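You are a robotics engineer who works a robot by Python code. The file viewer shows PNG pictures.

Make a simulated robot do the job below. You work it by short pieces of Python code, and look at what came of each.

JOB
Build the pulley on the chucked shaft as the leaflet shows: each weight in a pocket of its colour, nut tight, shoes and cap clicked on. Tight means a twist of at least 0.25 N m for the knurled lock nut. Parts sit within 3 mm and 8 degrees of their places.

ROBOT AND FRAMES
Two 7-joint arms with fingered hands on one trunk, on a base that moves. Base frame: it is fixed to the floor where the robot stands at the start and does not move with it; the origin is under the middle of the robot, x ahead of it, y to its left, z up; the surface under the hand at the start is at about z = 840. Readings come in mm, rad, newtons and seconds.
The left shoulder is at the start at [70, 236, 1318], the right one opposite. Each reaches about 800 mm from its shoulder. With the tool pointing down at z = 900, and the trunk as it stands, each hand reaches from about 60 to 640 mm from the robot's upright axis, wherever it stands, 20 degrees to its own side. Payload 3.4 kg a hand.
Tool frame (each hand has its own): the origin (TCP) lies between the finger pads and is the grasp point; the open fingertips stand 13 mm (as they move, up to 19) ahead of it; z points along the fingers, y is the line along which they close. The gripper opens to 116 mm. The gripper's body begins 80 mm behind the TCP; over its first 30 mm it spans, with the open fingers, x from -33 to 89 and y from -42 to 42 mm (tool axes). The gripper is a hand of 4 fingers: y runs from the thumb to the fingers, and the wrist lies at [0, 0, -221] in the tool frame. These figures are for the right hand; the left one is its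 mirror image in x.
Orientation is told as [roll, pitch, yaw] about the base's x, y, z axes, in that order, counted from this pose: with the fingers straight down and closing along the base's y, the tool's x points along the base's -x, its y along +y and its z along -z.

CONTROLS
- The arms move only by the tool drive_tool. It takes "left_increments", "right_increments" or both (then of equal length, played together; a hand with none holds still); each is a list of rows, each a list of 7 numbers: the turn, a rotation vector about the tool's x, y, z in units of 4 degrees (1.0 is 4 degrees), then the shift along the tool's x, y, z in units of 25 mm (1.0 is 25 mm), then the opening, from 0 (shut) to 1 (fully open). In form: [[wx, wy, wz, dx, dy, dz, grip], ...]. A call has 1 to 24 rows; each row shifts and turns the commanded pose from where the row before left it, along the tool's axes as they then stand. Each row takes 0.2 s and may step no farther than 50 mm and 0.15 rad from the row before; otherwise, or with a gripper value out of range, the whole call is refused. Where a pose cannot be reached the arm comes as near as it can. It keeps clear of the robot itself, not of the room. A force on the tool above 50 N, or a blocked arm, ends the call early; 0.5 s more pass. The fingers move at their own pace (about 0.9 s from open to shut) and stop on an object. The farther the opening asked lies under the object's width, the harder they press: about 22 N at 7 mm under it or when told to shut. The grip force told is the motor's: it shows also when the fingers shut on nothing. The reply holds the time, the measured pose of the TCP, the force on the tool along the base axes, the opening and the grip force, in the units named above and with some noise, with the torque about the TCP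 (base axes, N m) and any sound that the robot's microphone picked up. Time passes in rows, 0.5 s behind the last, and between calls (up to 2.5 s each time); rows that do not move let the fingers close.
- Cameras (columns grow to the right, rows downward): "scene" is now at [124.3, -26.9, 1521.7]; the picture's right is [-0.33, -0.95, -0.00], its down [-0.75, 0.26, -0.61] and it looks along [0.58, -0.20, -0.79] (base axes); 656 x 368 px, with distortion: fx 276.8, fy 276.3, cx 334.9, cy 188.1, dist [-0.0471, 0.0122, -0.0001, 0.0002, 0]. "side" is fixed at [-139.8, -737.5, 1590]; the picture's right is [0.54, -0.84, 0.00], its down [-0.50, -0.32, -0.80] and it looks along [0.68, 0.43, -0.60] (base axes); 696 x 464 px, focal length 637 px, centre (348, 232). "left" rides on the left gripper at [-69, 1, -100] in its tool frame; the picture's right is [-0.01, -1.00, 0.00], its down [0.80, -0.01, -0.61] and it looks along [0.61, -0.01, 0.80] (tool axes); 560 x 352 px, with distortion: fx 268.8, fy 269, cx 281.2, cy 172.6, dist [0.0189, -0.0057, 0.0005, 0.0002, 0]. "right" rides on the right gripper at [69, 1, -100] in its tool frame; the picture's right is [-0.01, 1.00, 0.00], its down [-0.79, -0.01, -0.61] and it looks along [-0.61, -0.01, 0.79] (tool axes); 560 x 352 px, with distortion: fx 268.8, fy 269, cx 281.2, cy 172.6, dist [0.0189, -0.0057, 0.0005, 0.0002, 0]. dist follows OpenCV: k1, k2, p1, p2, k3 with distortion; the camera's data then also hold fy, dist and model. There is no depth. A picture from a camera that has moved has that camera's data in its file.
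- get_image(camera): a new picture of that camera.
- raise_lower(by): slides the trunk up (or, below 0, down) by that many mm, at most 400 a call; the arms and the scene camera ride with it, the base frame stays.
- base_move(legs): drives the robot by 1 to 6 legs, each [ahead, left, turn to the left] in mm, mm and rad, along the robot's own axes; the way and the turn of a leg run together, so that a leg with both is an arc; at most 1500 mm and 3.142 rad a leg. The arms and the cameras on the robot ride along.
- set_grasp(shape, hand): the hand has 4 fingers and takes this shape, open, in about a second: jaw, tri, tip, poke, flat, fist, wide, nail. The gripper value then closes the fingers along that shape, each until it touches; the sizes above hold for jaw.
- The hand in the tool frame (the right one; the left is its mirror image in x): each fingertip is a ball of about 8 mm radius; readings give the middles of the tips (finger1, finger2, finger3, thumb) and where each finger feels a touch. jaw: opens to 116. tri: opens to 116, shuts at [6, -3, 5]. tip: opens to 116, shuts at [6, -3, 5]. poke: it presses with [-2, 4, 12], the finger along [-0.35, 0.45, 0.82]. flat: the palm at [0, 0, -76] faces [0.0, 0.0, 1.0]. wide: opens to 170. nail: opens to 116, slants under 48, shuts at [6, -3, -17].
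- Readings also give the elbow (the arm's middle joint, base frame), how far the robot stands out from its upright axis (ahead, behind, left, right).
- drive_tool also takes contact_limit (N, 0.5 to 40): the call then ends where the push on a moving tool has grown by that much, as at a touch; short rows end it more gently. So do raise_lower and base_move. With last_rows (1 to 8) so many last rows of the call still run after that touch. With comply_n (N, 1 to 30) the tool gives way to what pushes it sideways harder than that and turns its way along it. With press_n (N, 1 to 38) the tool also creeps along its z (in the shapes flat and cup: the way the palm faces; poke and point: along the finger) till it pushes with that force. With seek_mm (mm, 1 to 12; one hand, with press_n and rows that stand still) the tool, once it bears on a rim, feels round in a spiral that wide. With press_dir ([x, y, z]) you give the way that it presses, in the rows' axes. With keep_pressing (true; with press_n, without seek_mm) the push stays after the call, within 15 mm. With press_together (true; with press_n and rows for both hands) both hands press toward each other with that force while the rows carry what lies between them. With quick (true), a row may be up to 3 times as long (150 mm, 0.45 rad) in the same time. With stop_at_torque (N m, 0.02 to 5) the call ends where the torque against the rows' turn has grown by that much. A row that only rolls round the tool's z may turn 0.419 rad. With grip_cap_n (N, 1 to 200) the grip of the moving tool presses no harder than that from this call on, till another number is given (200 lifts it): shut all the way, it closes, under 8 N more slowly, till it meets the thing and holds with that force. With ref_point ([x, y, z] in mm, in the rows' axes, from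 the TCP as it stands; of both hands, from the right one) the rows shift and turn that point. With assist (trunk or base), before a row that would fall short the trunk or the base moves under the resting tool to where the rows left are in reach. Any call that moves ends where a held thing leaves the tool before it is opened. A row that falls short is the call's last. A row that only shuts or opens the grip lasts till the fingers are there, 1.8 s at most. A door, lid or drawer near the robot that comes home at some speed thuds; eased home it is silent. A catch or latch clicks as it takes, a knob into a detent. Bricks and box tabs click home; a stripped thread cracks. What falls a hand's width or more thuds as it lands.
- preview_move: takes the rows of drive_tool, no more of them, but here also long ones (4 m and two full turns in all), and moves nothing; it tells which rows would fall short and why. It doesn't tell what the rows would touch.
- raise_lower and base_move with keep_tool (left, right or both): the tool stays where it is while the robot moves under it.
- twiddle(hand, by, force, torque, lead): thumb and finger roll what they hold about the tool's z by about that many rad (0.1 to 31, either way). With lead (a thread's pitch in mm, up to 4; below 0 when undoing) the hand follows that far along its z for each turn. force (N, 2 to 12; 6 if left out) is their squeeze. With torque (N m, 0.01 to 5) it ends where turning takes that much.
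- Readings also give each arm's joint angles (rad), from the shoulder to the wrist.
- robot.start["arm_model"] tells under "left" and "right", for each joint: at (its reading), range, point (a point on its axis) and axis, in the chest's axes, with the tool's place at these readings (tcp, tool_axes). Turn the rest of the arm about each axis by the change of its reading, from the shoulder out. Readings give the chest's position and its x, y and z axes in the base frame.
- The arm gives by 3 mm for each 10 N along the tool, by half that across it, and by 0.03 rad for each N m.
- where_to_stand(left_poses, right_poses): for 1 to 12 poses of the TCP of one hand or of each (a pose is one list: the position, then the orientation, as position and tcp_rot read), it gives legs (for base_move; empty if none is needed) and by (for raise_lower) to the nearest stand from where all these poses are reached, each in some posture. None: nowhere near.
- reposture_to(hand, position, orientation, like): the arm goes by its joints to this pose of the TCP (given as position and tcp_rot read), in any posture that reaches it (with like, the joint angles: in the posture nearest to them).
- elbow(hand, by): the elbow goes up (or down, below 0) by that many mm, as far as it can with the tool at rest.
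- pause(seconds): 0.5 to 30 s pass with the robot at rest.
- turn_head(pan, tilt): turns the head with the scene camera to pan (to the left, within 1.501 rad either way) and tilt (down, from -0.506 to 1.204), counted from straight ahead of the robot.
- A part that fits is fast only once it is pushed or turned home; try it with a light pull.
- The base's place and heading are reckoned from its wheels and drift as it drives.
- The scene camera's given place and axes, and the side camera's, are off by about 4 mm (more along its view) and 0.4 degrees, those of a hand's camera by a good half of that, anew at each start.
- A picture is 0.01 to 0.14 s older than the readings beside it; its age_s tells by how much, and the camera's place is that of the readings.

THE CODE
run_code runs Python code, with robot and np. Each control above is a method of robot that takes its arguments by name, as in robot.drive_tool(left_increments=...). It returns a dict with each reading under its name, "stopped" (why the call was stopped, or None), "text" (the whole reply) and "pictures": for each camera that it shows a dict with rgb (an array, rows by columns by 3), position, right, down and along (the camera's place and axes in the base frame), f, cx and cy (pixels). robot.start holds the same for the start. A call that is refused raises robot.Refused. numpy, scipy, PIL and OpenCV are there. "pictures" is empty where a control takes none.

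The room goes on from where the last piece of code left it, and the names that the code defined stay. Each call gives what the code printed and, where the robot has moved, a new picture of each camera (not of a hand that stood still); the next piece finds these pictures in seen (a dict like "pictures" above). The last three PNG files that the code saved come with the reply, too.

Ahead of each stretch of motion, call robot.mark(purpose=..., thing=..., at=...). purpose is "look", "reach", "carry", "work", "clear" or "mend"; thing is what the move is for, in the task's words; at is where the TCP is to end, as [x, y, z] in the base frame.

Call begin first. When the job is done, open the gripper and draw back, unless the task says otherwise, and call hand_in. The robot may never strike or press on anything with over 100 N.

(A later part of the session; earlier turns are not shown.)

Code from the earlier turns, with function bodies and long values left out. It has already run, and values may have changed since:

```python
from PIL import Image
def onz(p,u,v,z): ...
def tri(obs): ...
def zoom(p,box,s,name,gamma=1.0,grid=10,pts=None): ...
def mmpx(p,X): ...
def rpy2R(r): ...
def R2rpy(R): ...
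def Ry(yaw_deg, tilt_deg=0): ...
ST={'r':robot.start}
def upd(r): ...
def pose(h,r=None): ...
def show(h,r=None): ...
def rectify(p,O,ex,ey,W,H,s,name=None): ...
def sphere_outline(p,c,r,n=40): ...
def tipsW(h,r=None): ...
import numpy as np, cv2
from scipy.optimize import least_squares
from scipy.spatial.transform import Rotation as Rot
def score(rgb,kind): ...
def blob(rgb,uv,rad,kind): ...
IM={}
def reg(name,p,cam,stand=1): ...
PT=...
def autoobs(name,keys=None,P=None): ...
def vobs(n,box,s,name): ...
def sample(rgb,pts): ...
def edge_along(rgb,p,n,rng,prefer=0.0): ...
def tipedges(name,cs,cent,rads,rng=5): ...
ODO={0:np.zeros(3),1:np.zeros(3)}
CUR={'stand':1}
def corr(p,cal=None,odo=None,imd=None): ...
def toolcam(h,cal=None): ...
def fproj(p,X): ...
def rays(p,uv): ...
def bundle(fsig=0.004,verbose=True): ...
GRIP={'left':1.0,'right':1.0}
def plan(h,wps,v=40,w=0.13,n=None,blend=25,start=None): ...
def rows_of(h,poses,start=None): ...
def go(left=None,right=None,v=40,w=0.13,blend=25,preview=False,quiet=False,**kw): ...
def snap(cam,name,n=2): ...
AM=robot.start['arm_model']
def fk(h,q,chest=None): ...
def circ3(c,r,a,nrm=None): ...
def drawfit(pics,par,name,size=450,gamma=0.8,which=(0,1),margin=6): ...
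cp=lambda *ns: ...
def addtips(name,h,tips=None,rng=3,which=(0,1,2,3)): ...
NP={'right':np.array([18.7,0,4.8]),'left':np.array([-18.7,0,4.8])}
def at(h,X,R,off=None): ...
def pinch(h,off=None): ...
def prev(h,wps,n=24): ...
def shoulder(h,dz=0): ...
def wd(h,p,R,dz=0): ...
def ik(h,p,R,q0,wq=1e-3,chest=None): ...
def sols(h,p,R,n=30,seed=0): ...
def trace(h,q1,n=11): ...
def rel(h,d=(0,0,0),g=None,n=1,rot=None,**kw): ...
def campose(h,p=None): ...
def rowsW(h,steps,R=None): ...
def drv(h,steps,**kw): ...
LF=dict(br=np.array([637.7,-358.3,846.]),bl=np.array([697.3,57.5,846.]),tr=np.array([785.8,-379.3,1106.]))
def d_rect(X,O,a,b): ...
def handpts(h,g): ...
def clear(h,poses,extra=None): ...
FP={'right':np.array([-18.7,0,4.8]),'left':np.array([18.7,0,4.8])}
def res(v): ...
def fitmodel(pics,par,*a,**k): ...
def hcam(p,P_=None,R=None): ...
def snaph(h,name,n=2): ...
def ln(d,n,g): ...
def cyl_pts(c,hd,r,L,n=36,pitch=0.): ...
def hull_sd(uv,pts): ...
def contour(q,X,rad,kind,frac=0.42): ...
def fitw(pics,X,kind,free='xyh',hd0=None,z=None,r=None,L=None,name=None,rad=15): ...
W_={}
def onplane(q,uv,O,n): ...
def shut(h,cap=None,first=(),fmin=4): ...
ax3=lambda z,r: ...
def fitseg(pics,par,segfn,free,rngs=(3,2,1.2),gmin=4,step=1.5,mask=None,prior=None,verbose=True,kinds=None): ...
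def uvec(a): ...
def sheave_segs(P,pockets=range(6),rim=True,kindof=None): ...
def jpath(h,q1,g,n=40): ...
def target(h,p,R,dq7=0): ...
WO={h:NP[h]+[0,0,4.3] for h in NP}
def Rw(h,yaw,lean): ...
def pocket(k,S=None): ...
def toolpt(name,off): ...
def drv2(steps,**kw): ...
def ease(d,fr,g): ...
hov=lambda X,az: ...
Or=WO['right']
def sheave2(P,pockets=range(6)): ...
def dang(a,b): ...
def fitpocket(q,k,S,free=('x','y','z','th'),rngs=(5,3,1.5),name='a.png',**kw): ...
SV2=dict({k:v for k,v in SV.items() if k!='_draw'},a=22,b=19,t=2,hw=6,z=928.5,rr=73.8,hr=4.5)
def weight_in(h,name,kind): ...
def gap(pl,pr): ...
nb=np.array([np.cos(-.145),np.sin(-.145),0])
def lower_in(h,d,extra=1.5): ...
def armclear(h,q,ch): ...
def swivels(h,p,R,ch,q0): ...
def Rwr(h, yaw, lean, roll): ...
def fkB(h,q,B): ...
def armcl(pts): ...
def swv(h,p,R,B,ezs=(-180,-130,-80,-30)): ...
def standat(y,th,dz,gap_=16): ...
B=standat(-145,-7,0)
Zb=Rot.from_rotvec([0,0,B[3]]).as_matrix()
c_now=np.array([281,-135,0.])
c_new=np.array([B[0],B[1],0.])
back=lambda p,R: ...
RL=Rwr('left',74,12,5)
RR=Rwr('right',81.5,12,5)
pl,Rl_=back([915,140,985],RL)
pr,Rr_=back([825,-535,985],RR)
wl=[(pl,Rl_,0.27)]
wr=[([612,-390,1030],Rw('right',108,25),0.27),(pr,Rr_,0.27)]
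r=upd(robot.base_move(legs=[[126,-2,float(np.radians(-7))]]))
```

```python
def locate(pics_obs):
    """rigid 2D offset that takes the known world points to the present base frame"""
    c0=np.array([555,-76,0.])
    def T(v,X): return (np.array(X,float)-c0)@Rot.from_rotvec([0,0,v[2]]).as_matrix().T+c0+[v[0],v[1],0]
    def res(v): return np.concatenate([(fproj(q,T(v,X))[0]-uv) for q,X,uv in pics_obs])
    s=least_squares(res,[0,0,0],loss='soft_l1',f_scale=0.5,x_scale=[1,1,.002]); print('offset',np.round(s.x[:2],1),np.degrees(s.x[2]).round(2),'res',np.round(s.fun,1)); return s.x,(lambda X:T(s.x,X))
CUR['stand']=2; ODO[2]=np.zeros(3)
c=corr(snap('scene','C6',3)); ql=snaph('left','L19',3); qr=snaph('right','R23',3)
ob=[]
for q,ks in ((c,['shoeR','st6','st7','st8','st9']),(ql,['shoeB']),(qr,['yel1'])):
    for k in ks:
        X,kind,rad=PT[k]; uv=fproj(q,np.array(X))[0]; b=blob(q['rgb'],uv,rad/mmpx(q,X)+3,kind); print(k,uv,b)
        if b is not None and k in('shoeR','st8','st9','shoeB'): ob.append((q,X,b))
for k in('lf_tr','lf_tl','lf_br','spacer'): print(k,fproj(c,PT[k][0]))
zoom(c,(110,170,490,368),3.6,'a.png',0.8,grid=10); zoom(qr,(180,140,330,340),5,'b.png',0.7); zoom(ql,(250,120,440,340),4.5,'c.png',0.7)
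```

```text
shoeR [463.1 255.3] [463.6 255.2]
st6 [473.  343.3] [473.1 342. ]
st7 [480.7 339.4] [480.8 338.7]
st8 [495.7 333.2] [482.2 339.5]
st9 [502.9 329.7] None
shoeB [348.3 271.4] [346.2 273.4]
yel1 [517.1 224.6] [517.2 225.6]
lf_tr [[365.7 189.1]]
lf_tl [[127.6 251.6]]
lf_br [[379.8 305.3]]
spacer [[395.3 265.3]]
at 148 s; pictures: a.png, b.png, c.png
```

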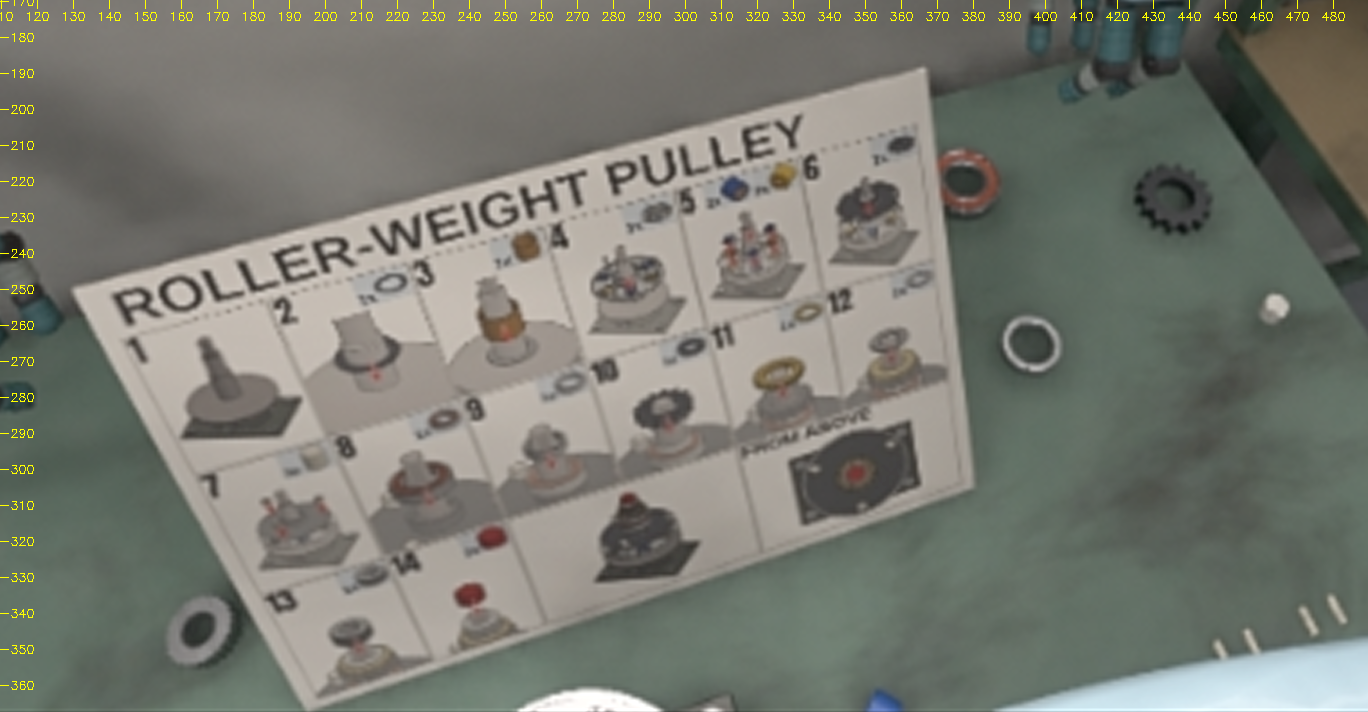

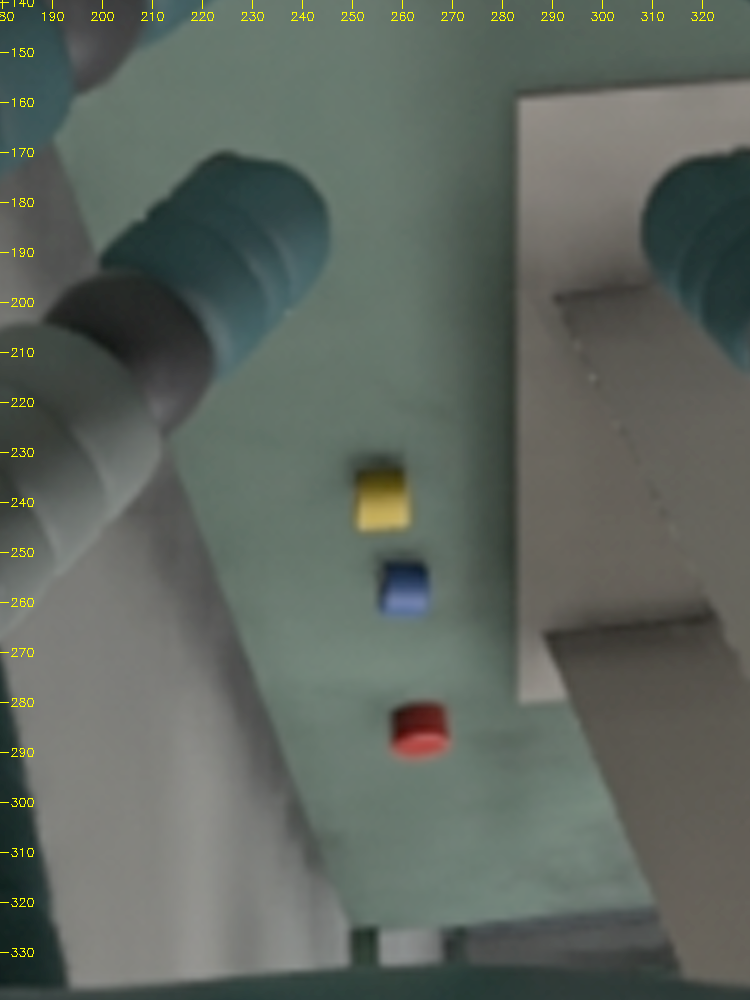

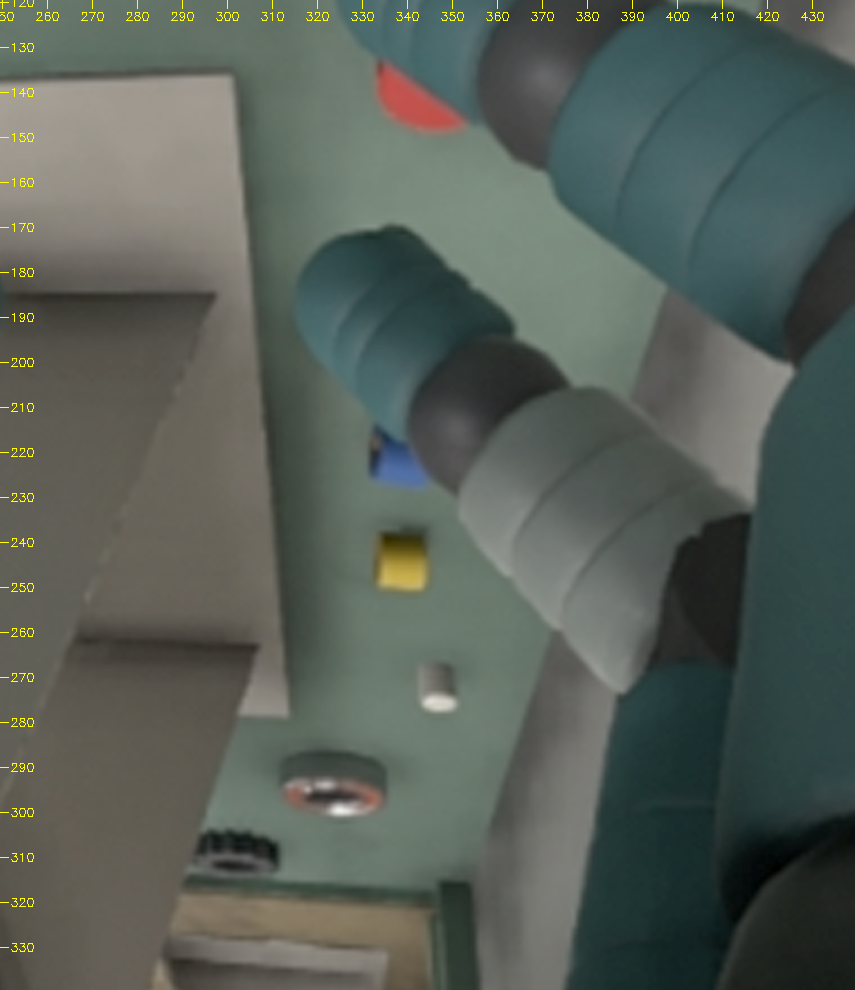

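```python
print(tri([(ql,338.7,244.3),(qr,256,239.7)]),onz(qr,260.3,257.3,850.3),onz(qr,256,239.7,850.3),onz(ql,338.7,244.3,850.3))
Xb3=np.array([909,-136,850.3]); O=WO['left']
RL=Rwr('left',73,12,5)
wl=[(at('left',[925,-20,965],RL,O),RL,0.27),(at('left',Xb3+[3,4,62],RL,O),RL,0.27)]
def shoulder(h,dz=0):
    r=ST['r']; A=np.array(r['chest axes']).T; return np.array(r['chest position'])+A@np.array(AM[h]['point'][1])+[0,0,dz]
clear('left',plan('left',wl,n=40))
r=go(left=wl,v=30,preview=True)
def forearm(h):
    r=ST['r']; p,R=pose(h); pts=np.zeros((7,3)); pts[5]=p+R@[0,0,-221.4]; pts[3]=r[h+'_elbow']; print(h,'wrist',pts[5],'n',round(pts[5]@nb),'elbow',pts[3],'clear',round(armcl(pts)))
if 'every row' in r['text']:
    robot.mark(purpose='reach',thing='blue weight',at=[float(x) for x in at('left',Xb3,RL,O)])
    r=go(left=wl,v=30); forearm('left')
    ql=snaph('left','L20',2)
    w=fitw([ql],Xb3,'blue','xyh',hd0=-16,name='a.png')
```

```text
(array([ 902.6, -209.7,  851.7]), [array([0.2, 0. ]), array([ 0.2, -0. ])]) [ 912.  -133.1  850.3] [ 903.6 -206.9  850.3] [ 902.  -212.3  850.3]
left clear {'leaf': 40, 'shaft': 293, 'table': 66, 'disc': 235, 'wall': 3} wrist dist 457 508
12 rows; every row is in reach
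left fingertips at the last pose, as now bent (base frame): [[891.0, -124.0, 919.0], [881.0, -160.0, 926.0], [925.0, -173.0, 922.0], [936.0, -138.0, 914.0]]
left t 151.0 p [908.1, -149.2, 924.9] rpy [5.27, 11.86, 73.85] F [-0.3, 0.0, -0.7] M [-0.02, -0.01, 0.01] w 30.6 g 0.1 stop None
   err [-0.2 -1.2 -0.1] [0.13, 0.12, -0.24] tips [[-19.1, 22.6, 3.9], [19.2, 23.1, 4.7], [18.7, -22.6, 5.2], [-19.4, -24.3, 5.3]] q [1.438, 0.332, -1.963, 1.223, -1.299, 1.056, 0.63]
["left joints allow a turn about the tool's z of: [3.491, -2.443]"]
left wrist [ 940.2 -111.3 1140.7] n 946 elbow [ 774.5  110.5 1275.9] clear 52
{'x': 910.3, 'y': -137.4, 'z': 850.3, 'h': -22.9, 'r': 10.2, 'L': 17.2, 'p': 0.0} mad 0.33
at 151 s; pictures: scene, left, side, a.png
```

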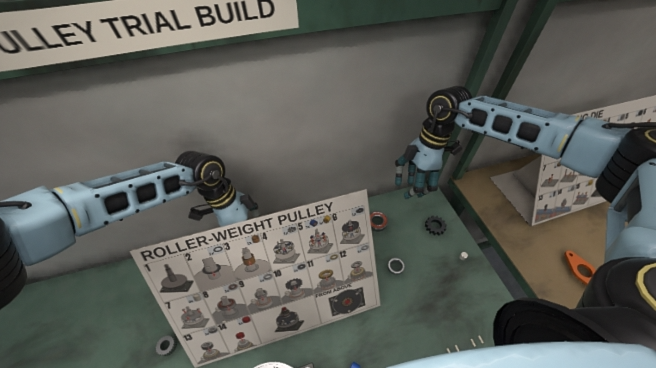

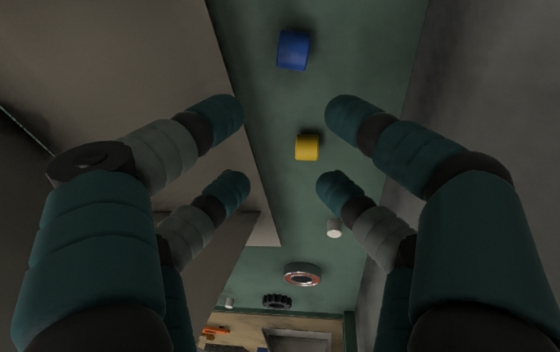

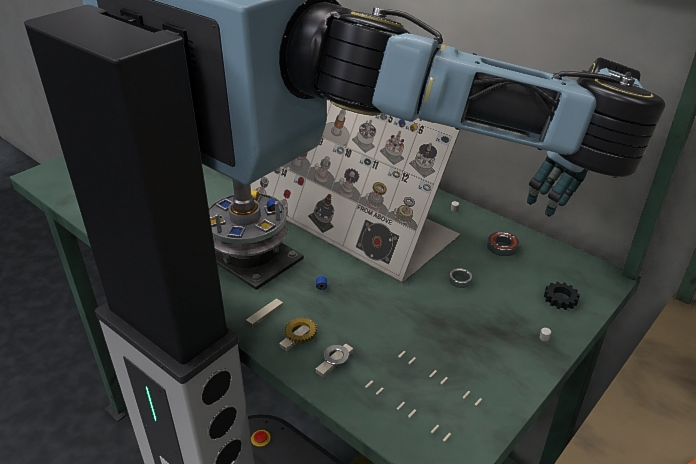

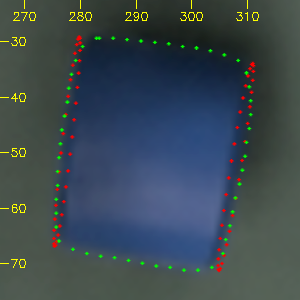

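```python
Xb3=np.array([w['x'],w['y'],850.3]); RL=Rwr('left',w['h']+90,12,4)
r=upd(robot.elbow(hand='left',by=40)); forearm('left'); show('left')
r=go(left=[(at('left',Xb3+[0,0,24],RL,O),RL,0.27,12)]); forearm('left')
ql=snaph('left','L21',1)
w=fitw([ql],Xb3,'blue','xyh',hd0=-22); print(toolpt('L21',O))
```

```text
left wrist [ 940.3 -111.3 1141. ] n 947 elbow [ 779.3   86.8 1314.5] clear 62
left t 152.2 p [908.5, -149.7, 925.3] rpy [5.16, 11.97, 73.85] F [-0.1, -0.2, -0.3] M [0.01, 0.04, -0.01] w 30.6 g 0.1 stop None
left t 153.7 p [904.1, -151.2, 886.6] rpy [4.3, 11.86, 68.41] F [0.0, -0.4, -0.5] M [-0.03, 0.01, 0.02] w 30.6 g 0.1 stop None
   err [-0.6  1.7 -0.5] [0.18, 0.15, 0.39] tips [[-19.1, 22.6, 3.9], [19.2, 23.1, 4.7], [18.7, -22.6, 5.2], [-19.4, -24.3, 5.3]] q [1.466, 0.216, -2.189, 1.126, -1.098, 0.906, 0.454]
["left joints allow a turn about the tool's z of: [3.491, -2.618]"]
left wrist [ 936.2 -115.1 1102.7] n 943 elbow [ 774.9   81.5 1278.5] clear 32
{'x': 910.4, 'y': -137.8, 'z': 850.3, 'h': -24.0, 'r': 10.2, 'L': 17.2, 'p': 0.0} mad 0.23
[ 910.4 -136.1  874.3]
at 154 s; pictures: scene, left, side
```

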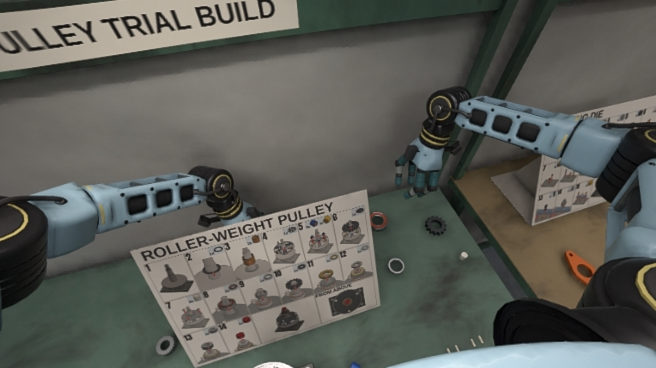

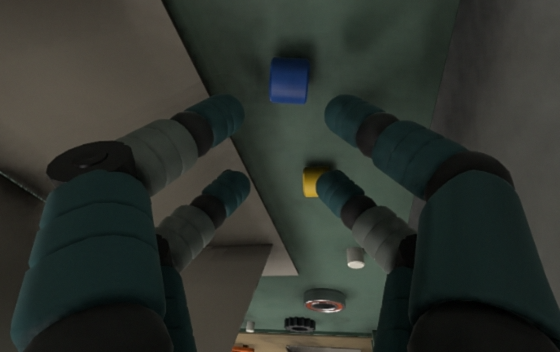

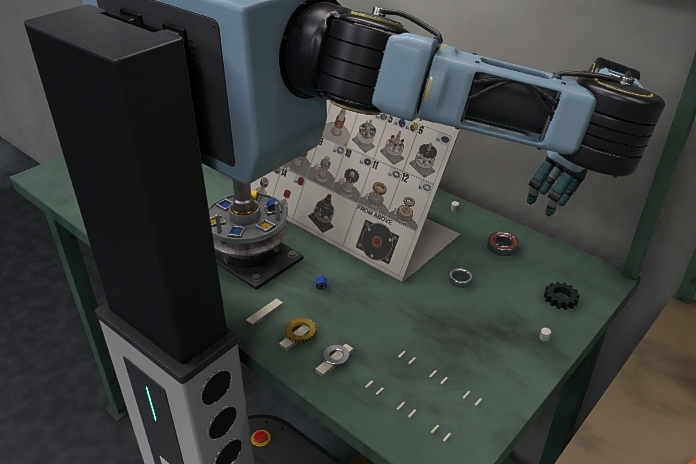

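```python
d=np.array([w['x'],w['y'],850.5])-toolpt('L21',O); p,R=pose('left')
Rn=Rot.from_rotvec([0,0,np.radians(-1.4)]).as_matrix()@R
r=go(left=[(at('left',p+R@O+d,Rn,O),Rn,0.27,7)]); forearm('left')
ql=snaph('left','L22',1); Y=weight_in('left','L22','blue')
r=shut('left',cap=12,first=[((0,0,0),0.18)],fmin=9)
robot.mark(purpose='carry',thing='blue weight',at=[915,120,985])
r=drv('left',[((0,0,6),0),((0,0,14),0),((0,0,20),0),((0,0,14),0)]); forearm('left')
ql=snaph('left','L23',2); Y=weight_in('left','L23','blue')
W_['yel3']=fitw([hcam(IM['L20']),qr],[902.6,-209.7,850.3],'yel','xyh',hd0=-8)
```

```text
left t 155.9 p [905.4, -152.0, 864.0] rpy [4.13, 11.86, 66.81] F [0.8, -0.5, 0.3] M [0.02, 0.01, -0.01] w 30.6 g 0.1 stop None
   err [1.7 0.7 1.2] [-0.07, -0.15, -0.17] tips [[-19.1, 22.6, 3.9], [19.2, 23.1, 4.7], [18.7, -22.6, 5.2], [-19.4, -24.3, 5.3]] q [1.398, 0.18, -2.183, 1.035, -1.101, 0.901, 0.389]
["left joints allow a turn about the tool's z of: [3.316, -2.793]"]
left wrist [ 937.9 -116.6 1080.1] n 945 elbow [ 772.6   75.8 1254.2] clear 15
weight in tool [-18.6  -0.1   9.1]
left t 157.5 p [903.6, -151.2, 864.3] rpy [4.13, 11.86, 66.81] F [0.4, -0.9, -0.2] M [0.01, 0.0, -0.02] w 12.0 g 2.2 stop None
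   tips [[-19.9, 17.6, 4.4], [18.3, 7.8, 4.9], [19.6, -6.8, 4.6], [-19.5, -16.3, 3.4]] [] None
left t 158.6 p [903.5, -151.2, 864.2] rpy [4.13, 11.86, 66.81] F [-0.2, 0.8, -0.5] M [-0.01, 0.0, -0.01] w 9.8 g 11.8 stop None
   tips [[-18.4, 14.5, 3.8], [18.6, 5.7, 3.6], [19.5, -4.8, 4.0], [-19.1, -13.5, 3.6]] [] [[-19.2, 9.3, 4.2], None, None, [-19.3, -9.5, 3.6]]
left t 160.0 p [903.3, -153.3, 917.2] rpy [4.18, 11.86, 66.86] F [-0.1, 0.6, -0.3] M [-0.05, 0.01, 0.02] w 9.5 g 12.5 stop None
   tips [[-18.4, 14.5, 3.8], [18.6, 5.7, 3.6], [19.5, -4.8, 4.0], [-18.9, -14.6, 3.5]] [] [[-18.4, 7.8, 4.0], None, None, [-18.7, -9.0, 4.8]]
left wrist [ 936.  -117.9 1133.3] n 943 elbow [ 779.6   92.4 1295.2] clear 52
weight in tool [-18.7  -0.3   9.1]
{'x': 902.2, 'y': -211.1, 'z': 850.3, 'h': -8.3, 'r': 10.2, 'L': 17.2, 'p': 0.0} mad 0.63
at 160 s; pictures: scene, left, side
```

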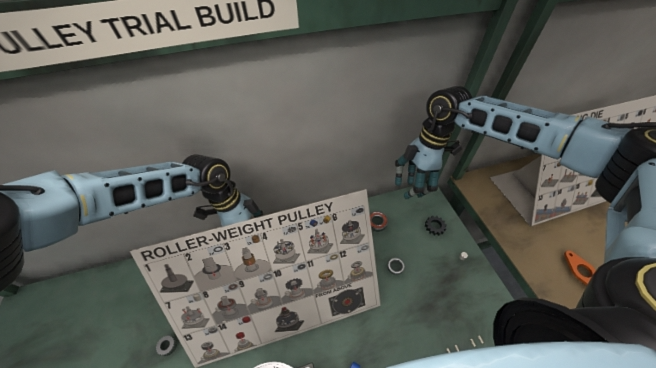

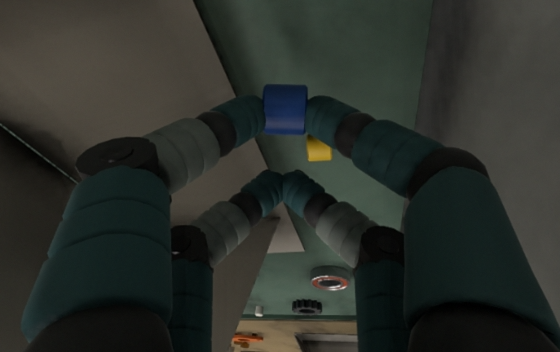

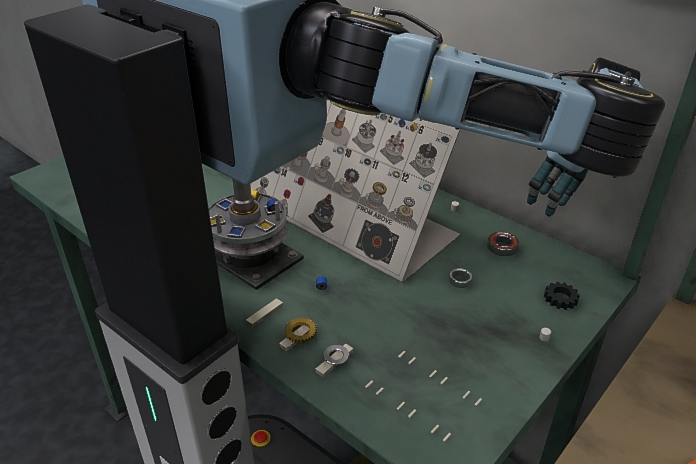

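```python
Rl_=Rwr('left',72,14,2)
wl=[(at('left',[918,-30,962],Rl_,O),Rl_,None),(at('left',[895,150,985],Rl_,O),Rl_,None)]
Xy3=np.array([902.3,-210.5,850.3]); RR=Rwr('right',81.7,12,5)
wr=[(at('right',[872,-440,972],RR,Or),RR,0.27),(at('right',Xy3+[0,-4,62],RR,Or),RR,0.27)]
clear('left',plan('left',wl,n=40));clear('right',plan('right',wr,n=40)); print(gap(plan('left',wl,n=20),plan('right',wr,n=20)))
r=go(left=wl,right=wr,v=30,preview=True)
if 'every row' in r['text']:
    robot.mark(purpose='reach',thing='yellow weight',at=[float(x) for x in at('right',Xy3,RR,Or)])
    r=go(left=wl,right=wr,v=30); forearm('right'); print(r.get('left_touch'))
    qr=snaph('right','R24',2)
    w=fitw([qr],Xy3,'yel','xyh',hd0=-8,name='a.png')
```

```text
left clear {'leaf': 23, 'shaft': 295, 'table': 62, 'disc': 237, 'wall': 6} wrist dist 435 509
right clear {'leaf': 62, 'shaft': 305, 'table': 66, 'disc': 247, 'wall': 0} wrist dist 454 525
280.0093596413496
14 rows; every row is in reach
left fingertips at the last pose, as now bent (base frame): [[884.0, 157.0, 989.0], [880.0, 119.0, 998.0], [891.0, 116.0, 998.0], [910.0, 148.0, 988.0]]
right fingertips at the last pose, as now bent (base frame): [[879.0, -213.0, 917.0], [886.0, -176.0, 925.0], [931.0, -183.0, 921.0], [925.0, -219.0, 913.0]]
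left t 164.0 p [892.2, 136.0, 996.9] rpy [2.01, 14.32, 72.48] F [-0.9, -0.6, -0.2] M [-0.04, -0.02, 0.0] w 9.5 g 12.1 stop None
   err [ 1.7  1.3 -1.4] [-0.33, 0.05, -0.01] tips [[-18.4, 14.5, 3.8], [18.6, 5.7, 3.6], [19.5, -4.8, 4.0], [-18.9, -14.6, 3.5]] q [1.772, 1.189, -2.145, 1.649, -1.253, 1.166, 0.136]
right t 164.0 p [905.4, -198.6, 923.2] rpy [5.04, -11.8, 80.56] F [0.2, 0.2, 0.2] M [0.01, 0.02, -0.01] w 29.8 g 0.0 stop None
   err [-0.4 -0.2 -1.8] [-0.16, -0.04, -0.1] tips [[19.0, 23.8, 4.8], [-19.2, 23.0, 5.0], [-18.5, -22.8, 5.5], [18.8, -22.8, 5.1]] q [1.161, 0.201, -1.515, 1.121, -1.73, 1.253, 0.925]
["left joints allow a turn about the tool's z of: [3.142, -2.967]", "right joints allow a turn about the tool's z of: [2.094, -3.84]"]
right wrist [ 917.2 -246.3 1139.1] n 943 elbow [ 694.  -442.6 1213.4] clear 29
[[-19.0, 7.6, 4.2], None, None, [-19.0, -8.8, 3.8]]
{'x': 902.3, 'y': -212.8, 'z': 850.3, 'h': -14.8, 'r': 10.2, 'L': 17.2, 'p': 0.0} mad 0.22
at 164 s; pictures: scene, right, left, side, a.png
```

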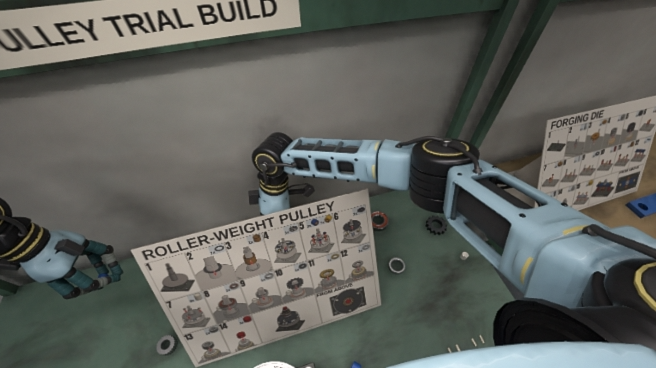

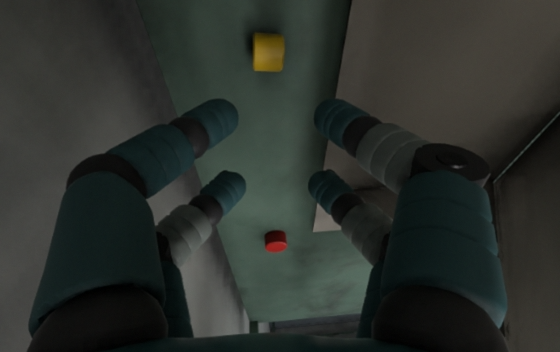

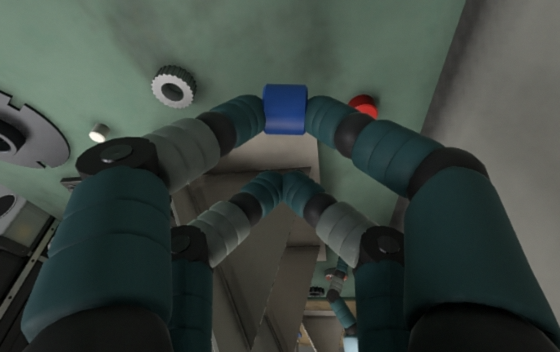

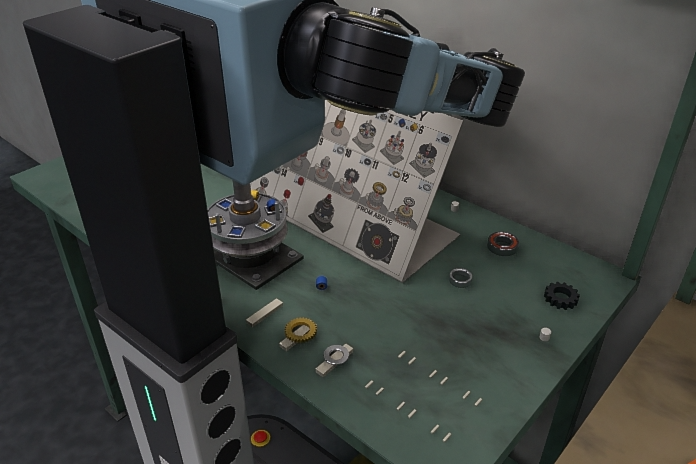

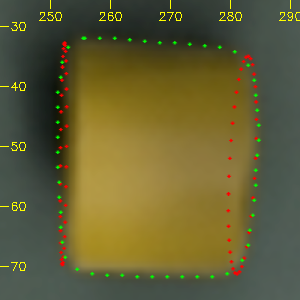

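```python
Xy3=np.array([w['x'],w['y'],850.3]); RR=Rwr('right',w['h']+90,11,6)
r=upd(robot.elbow(hand='right',by=100)); forearm('right'); show('right')
assert ST['r']['right_elbow'][2]>1280
r=go(right=[(at('right',Xy3+[0,0,30],RR,Or),RR,0.27,12)]); forearm('right')
qr=snaph('right','R25',1)
w=fitw([qr],Xy3,'yel','xyh',hd0=-15); print(toolpt('R25',Or))
```

```text
right wrist [ 917.3 -246.9 1139.3] n 943 elbow [ 720.6 -410.4 1311.1] clear 61
right t 165.6 p [905.7, -198.8, 923.5] rpy [5.04, -11.92, 80.44] F [0.6, -0.8, -0.7] M [0.03, 0.02, -0.03] w 29.8 g 0.0 stop None
right t 166.8 p [908.3, -196.8, 892.9] rpy [6.19, -10.71, 74.08] F [0.2, -0.5, 1.6] M [0.04, -0.01, -0.01] w 29.8 g 0.0 stop None
   err [0.5 0.3 0.2] [-0.2, 0.13, 0.04] tips [[19.0, 23.8, 4.8], [-19.2, 23.0, 5.0], [-18.5, -22.8, 5.5], [18.8, -22.8, 5.1]] q [1.485, 0.014, -2.255, 0.997, -0.99, 0.859, 0.899]
["right joints allow a turn about the tool's z of: [2.269, -3.84]"]
right wrist [ 920.  -242.7 1109.2] n 945 elbow [ 716.8 -404.6 1280.3] clear 39
{'x': 903.0, 'y': -212.3, 'z': 850.3, 'h': -13.4, 'r': 10.2, 'L': 17.2, 'p': 0.0} mad 0.45
[ 903.  -213.1  881.5]
at 167 s; pictures: scene, right, side
```

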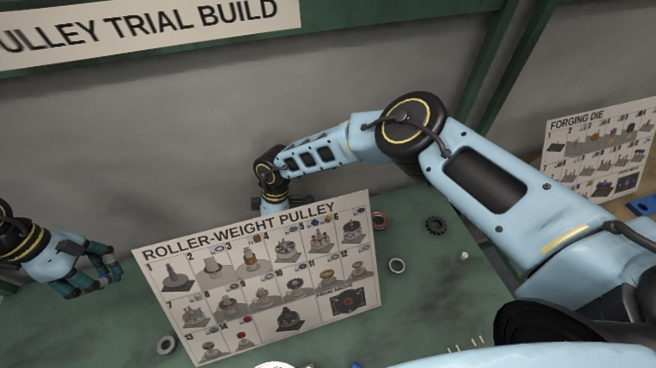

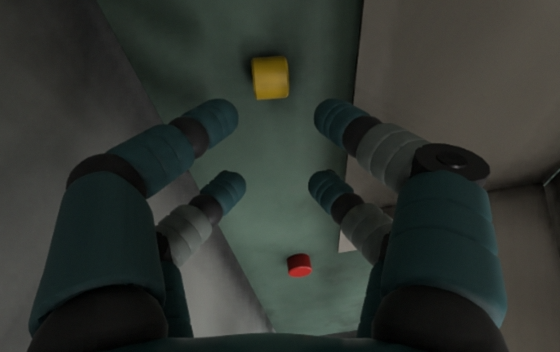

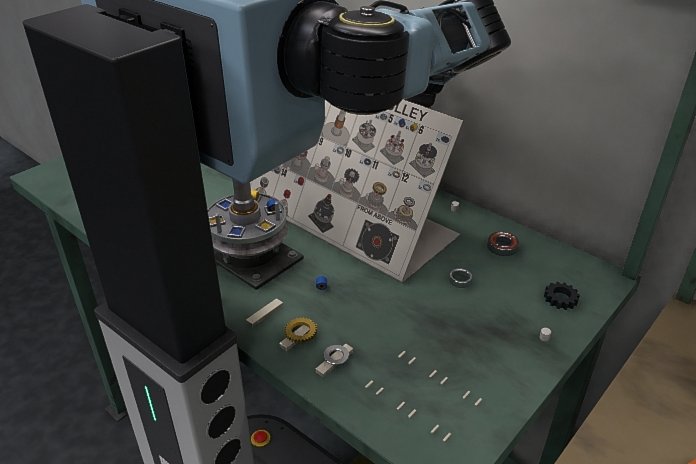

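```python
d=np.array([w['x'],w['y'],850.5])-toolpt('R25',Or); p,R=pose('right')
Rn=Rot.from_rotvec([0,0,np.radians(0.8)]).as_matrix()@R
r=go(right=[(at('right',p+R@Or+d,Rn,Or),Rn,0.27,8)]); forearm('right')
qr=snaph('right','R26',1); Y=weight_in('right','R26','yel')
r=shut('right',cap=12,first=[((0,0,0),0.18)],fmin=9)
robot.mark(purpose='carry',thing='yellow weight',at=[825,-535,985])
r=drv('right',[((0,0,6),0),((0,0,16),0),((0,0,24),0),((0,0,24),0),((0,0,14),0)]); forearm('right')
qr=snaph('right','R27',2); Y=weight_in('right','R27','yel')
```

```text
right t 168.4 p [907.0, -196.8, 861.2] rpy [6.36, -10.66, 75.0] F [0.6, 0.3, 0.2] M [0.01, -0.02, 0.01] w 29.8 g 0.0 stop None
   err [-1.1 -0.9 -0.7] [-0.01, 0.18, 0.15] tips [[19.0, 23.8, 4.8], [-19.2, 23.0, 5.0], [-18.5, -22.8, 5.5], [18.8, -22.8, 5.1]] q [1.367, -0.016, -2.199, 0.862, -1.052, 0.883, 0.836]
["right joints allow a turn about the tool's z of: [2.269, -3.84]"]
right wrist [ 920.2 -242.5 1077.4] n 946 elbow [ 711.  -396.7 1243.8] clear 13
weight in tool [18.7  0.6  9.1]
right t 169.9 p [907.1, -196.9, 861.0] rpy [6.36, -10.54, 75.0] F [0.6, 0.2, 0.4] M [-0.01, -0.04, -0.06] w 9.7 g 5.0 stop None
   tips [[19.3, 17.4, 3.8], [-19.3, 6.4, 5.5], [-19.3, -8.4, 4.4], [18.7, -15.7, 5.2]] [] None
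right t 170.7 p [907.1, -196.9, 861.0] rpy [6.36, -10.54, 75.0] F [-0.1, 0.7, 0.5] M [-0.02, 0.03, 0.02] w 8.9 g 11.4 stop None
   tips [[18.6, 14.9, 4.3], [-18.7, 4.5, 5.2], [-19.5, -6.7, 3.8], [18.7, -13.1, 3.8]] [] [[19.1, 10.5, 3.1], None, None, [18.6, -6.4, 3.9]]
right t 172.3 p [905.9, -195.3, 944.9] rpy [6.25, -10.66, 74.89] F [-0.7, 0.3, -0.6] M [0.0, 0.01, 0.03] w 8.8 g 11.4 stop None
   tips [[18.6, 14.9, 4.3], [-18.7, 4.5, 5.2], [-19.5, -6.7, 3.8], [18.7, -13.1, 3.8]] [] [[18.8, 9.6, 2.6], None, None, [18.7, -6.8, 4.3]]
right wrist [ 918.5 -240.9 1161.2] n 944 elbow [ 717.5 -426.6 1310.2] clear 73
weight in tool [18.   1.3  8.8]
at 172 s; pictures: scene, right, side
```

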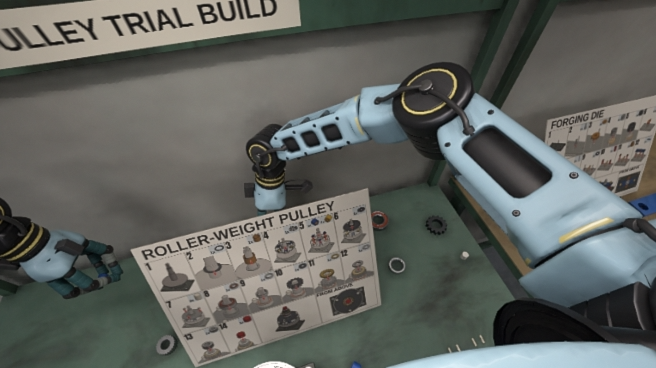

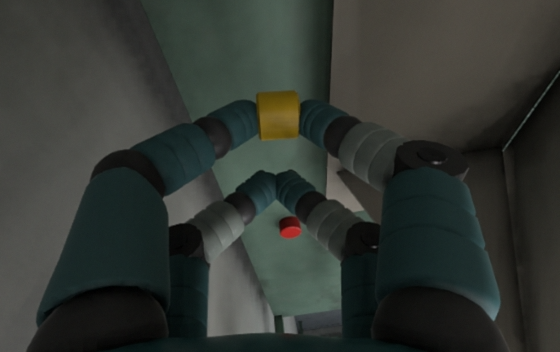

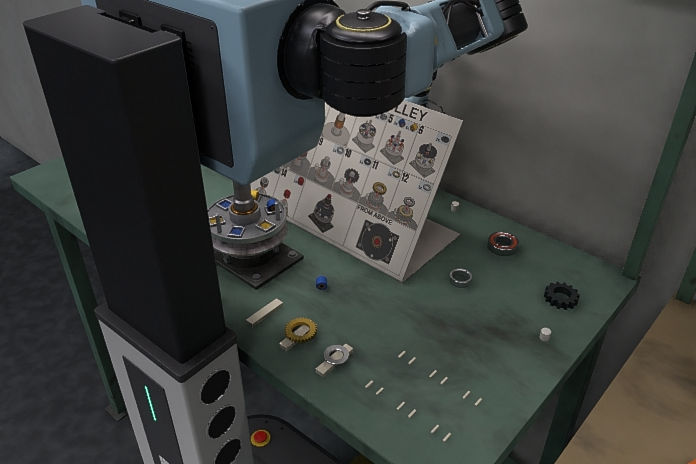

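```python
def ikB(h,p,R,B,q0,wel=0.0):
    rg=np.array(AM[h]['range']); q0=np.clip(np.array(q0,float),rg[:,0]+.01,rg[:,1]-.01); mid=rg.mean(1); hw=(rg[:,1]-rg[:,0])/2
    def res(q):
        P_,Q,pts=fkB(h,q,B); return np.r_[(P_-p)/20,Rot.from_matrix(Q@R.T).as_rotvec()*5,0.02*(q-q0),0.06*((q-mid)/hw)**5]
    s=least_squares(res,q0,bounds=(rg[:,0],rg[:,1]),max_nfev=40); return s.x,np.linalg.norm(s.fun[:6])
for bx,by,dz in ((150,-100,0),(190,-100,60),(120,-100,0)):
    B=np.array([bx,by,1318+dz,0]); print(B)
    for h,ks in (('left',(1,2)),('right',(4,3))):
        q=[1.3,1.0,-1.9,2.0,-1.2,0.8,0.4] if h=='left' else [1.0,0.8,-1.45,2,-1.6,0.9,1.0]
        for k in ks:
            X,az=pocket(k,SV2); R=Rw(h,az-(180 if h=='right' else 0),45); p=at(h,X,R,WO[h])
            q,e=ikB(h,p,R,B,q); pts=fkB(h,q,B)[2]; print('  ',h,k,np.round(q,2).tolist(),round(e,3),pts[3],round(np.linalg.norm(pts[5]-pts[1])))
```

```text
[ 150 -100 1318    0]
   left 1 [1.12, 0.9, -1.65, 1.76, -1.16, 0.74, 0.36] 0.0 [ 389.5  334.7 1232. ] 413
   left 2 [0.92, 0.9, -1.78, 2.32, 0.02, -0.97, -0.33] 0.0 [ 367.1  334.8 1197.3] 285
   right 4 [0.87, 0.86, -1.42, 1.91, -1.67, 0.66, 0.92] 0.0 [ 373.1 -523.4 1193.7] 381
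   right 3 [1.06, 0.54, -1.82, 2.2, -2.86, 1.32, 3.0] 0.766 [ 432.3 -450.3 1192.1] 313
[ 190 -100 1378    0]
   left 1 [0.97, 0.9, -1.68, 1.75, -1.23, 0.62, 0.3] 0.0 [ 414.9  333.9 1266.1] 414
   left 2 [0.63, 0.87, -1.74, 2.21, -0.25, -0.93, -0.3] 0.0 [ 370.8  329.2 1215.8] 311
   right 4 [0.73, 0.85, -1.48, 1.88, -1.8, 0.53, 0.91] 0.0 [ 394.6 -521.5 1231.2] 387
   right 3 [-0.9, -0.4, -0.32, 2.09, -2.86, 0.54, 0.62] 0.868 [  79.5 -219.3 1203.4] 341
[ 120 -100 1318    0]
   left 1 [1.13, 0.83, -1.63, 1.62, -1.1, 0.79, 0.3] 0.0 [ 373.1  320.5 1229. ] 439
   left 2 [1.01, 0.87, -1.8, 2.24, 0.1, -0.91, -0.34] 0.001 [ 351.3  329.7 1208. ] 304
   right 4 [0.89, 0.8, -1.39, 1.79, -1.58, 0.7, 0.82] 0.0 [ 354.7 -511.2 1190.8] 406
   right 3 [1.1, 0.54, -1.82, 2.14, -2.86, 1.24, 3.0] 0.574 [ 406.1 -450.9 1199.5] 329
at 172 s; pictures: none, as the robot has not moved
```

```python
import inspect
for c in ['scene','side','left','right']:
    p=robot.get_image(camera=c)['pictures'][c]; globals()['im_'+c]=p
Image.fromarray(im_scene['rgb']).resize((1312,736)).save('a.png')
Image.fromarray(im_side['rgb']).resize((1392,928)).save('b.png')
Image.fromarray(np.hstack([im_left['rgb'],im_right['rgb']])).save('c.png')
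show('left');show('right'); r=ST['r']
print(r['text'])
print(LF, GRIP, NP,FP,WO, CUR, ODO)
```

```text
left t 172.3 p [892.2, 136.2, 996.8] rpy [2.01, 14.27, 72.36] F [0.7, 0.6, 0.0] M [0.02, -0.01, -0.02] w 9.5 g 11.9 stop None
right t 172.3 p [905.9, -195.3, 944.9] rpy [6.25, -10.66, 74.89] F [-0.7, 0.3, -0.6] M [0.0, 0.01, 0.03] w 8.8 g 11.4 stop None
clock: 172.3
left_position: [892.2, 136.2, 996.8]
left_tcp_rot: [0.035, 0.249, 1.263]
left_wrist_force: [0.7, 0.6, 0.0]
left_moment: [0.02, -0.01, -0.02]
left_width: 9.5
left_grasp_force: 11.9
left_shape: tip
left_fingertips: [[-18.4, 14.5, 3.8], [18.6, 5.7, 3.6], [19.5, -4.8, 4.0], [-18.9, -14.6, 3.5]]
left_touch: [[-18.5, 7.1, 3.7], -, -, [-19.1, -8.7, 3.8]]
left_joint angles: [1.77, 1.192, -2.138, 1.649, -1.255, 1.169, 0.138]
left_elbow: [658.2, 308.3, 1327.1]
right_position: [905.9, -195.3, 944.9]
right_tcp_rot: [0.109, -0.186, 1.307]
right_wrist_force: [-0.7, 0.3, -0.6]
right_moment: [0.0, 0.01, 0.03]
right_width: 8.8
right_grasp_force: 11.4
right_shape: jaw
right_fingertips: [[18.6, 14.9, 4.3], [-18.7, 4.5, 5.2], [-19.5, -6.7, 3.8], [18.7, -13.1, 3.8]]
right_touch: [[18.8, 9.6, 2.6], -, -, [18.7, -6.8, 4.3]]
right_joint angles: [1.597, 0.093, -2.169, 1.152, -1.052, 0.934, 0.976]
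right_elbow: [717.5, -426.6, 1310.2]
right joints allow a turn about the tool's z of: [2.269, -4.014]
trunk travel left (down, up): [-826.0, 114.0]
robot x, y, heading: [406.7, -144.4, -0.121]
stands out: [575.0, 263.0, 551.0, 312.0]
chest position: [409.0, -143.1, 1317.8]
chest axes: [[0.9922, -0.1243, -0.0031], [0.1243, 0.9922, -0.0014], [0.0032, 0.001, 1.0]]
head pan, tilt: [-0.332, 0.911]
{'br': array([ 637.7, -358.3,  846. ]), 'bl': array([697.3,  57.5, 846. ]), 'tr': array([ 785.8, -379.3, 1106. ])} {'left': 0.0, 'right': 0} {'right': array([18.7,  0. ,  4.8]), 'left': array([-18.7,   0. ,   4.8])} {'right': array([-18.7,   0. ,   4.8]), 'left': array([18.7,  0. ,  4.8])} {'right': array([18.7,  0. ,  9.1]), 'left': array([-18.7,   0. ,   9.1])} {'stand': 2} {0: array([1.2, 0.3, 0. ]), 1: array([0., 0., 0.]), 2: array([0., 0., 0.])}
at 172 s; pictures: a.png, b.png, c.png
```

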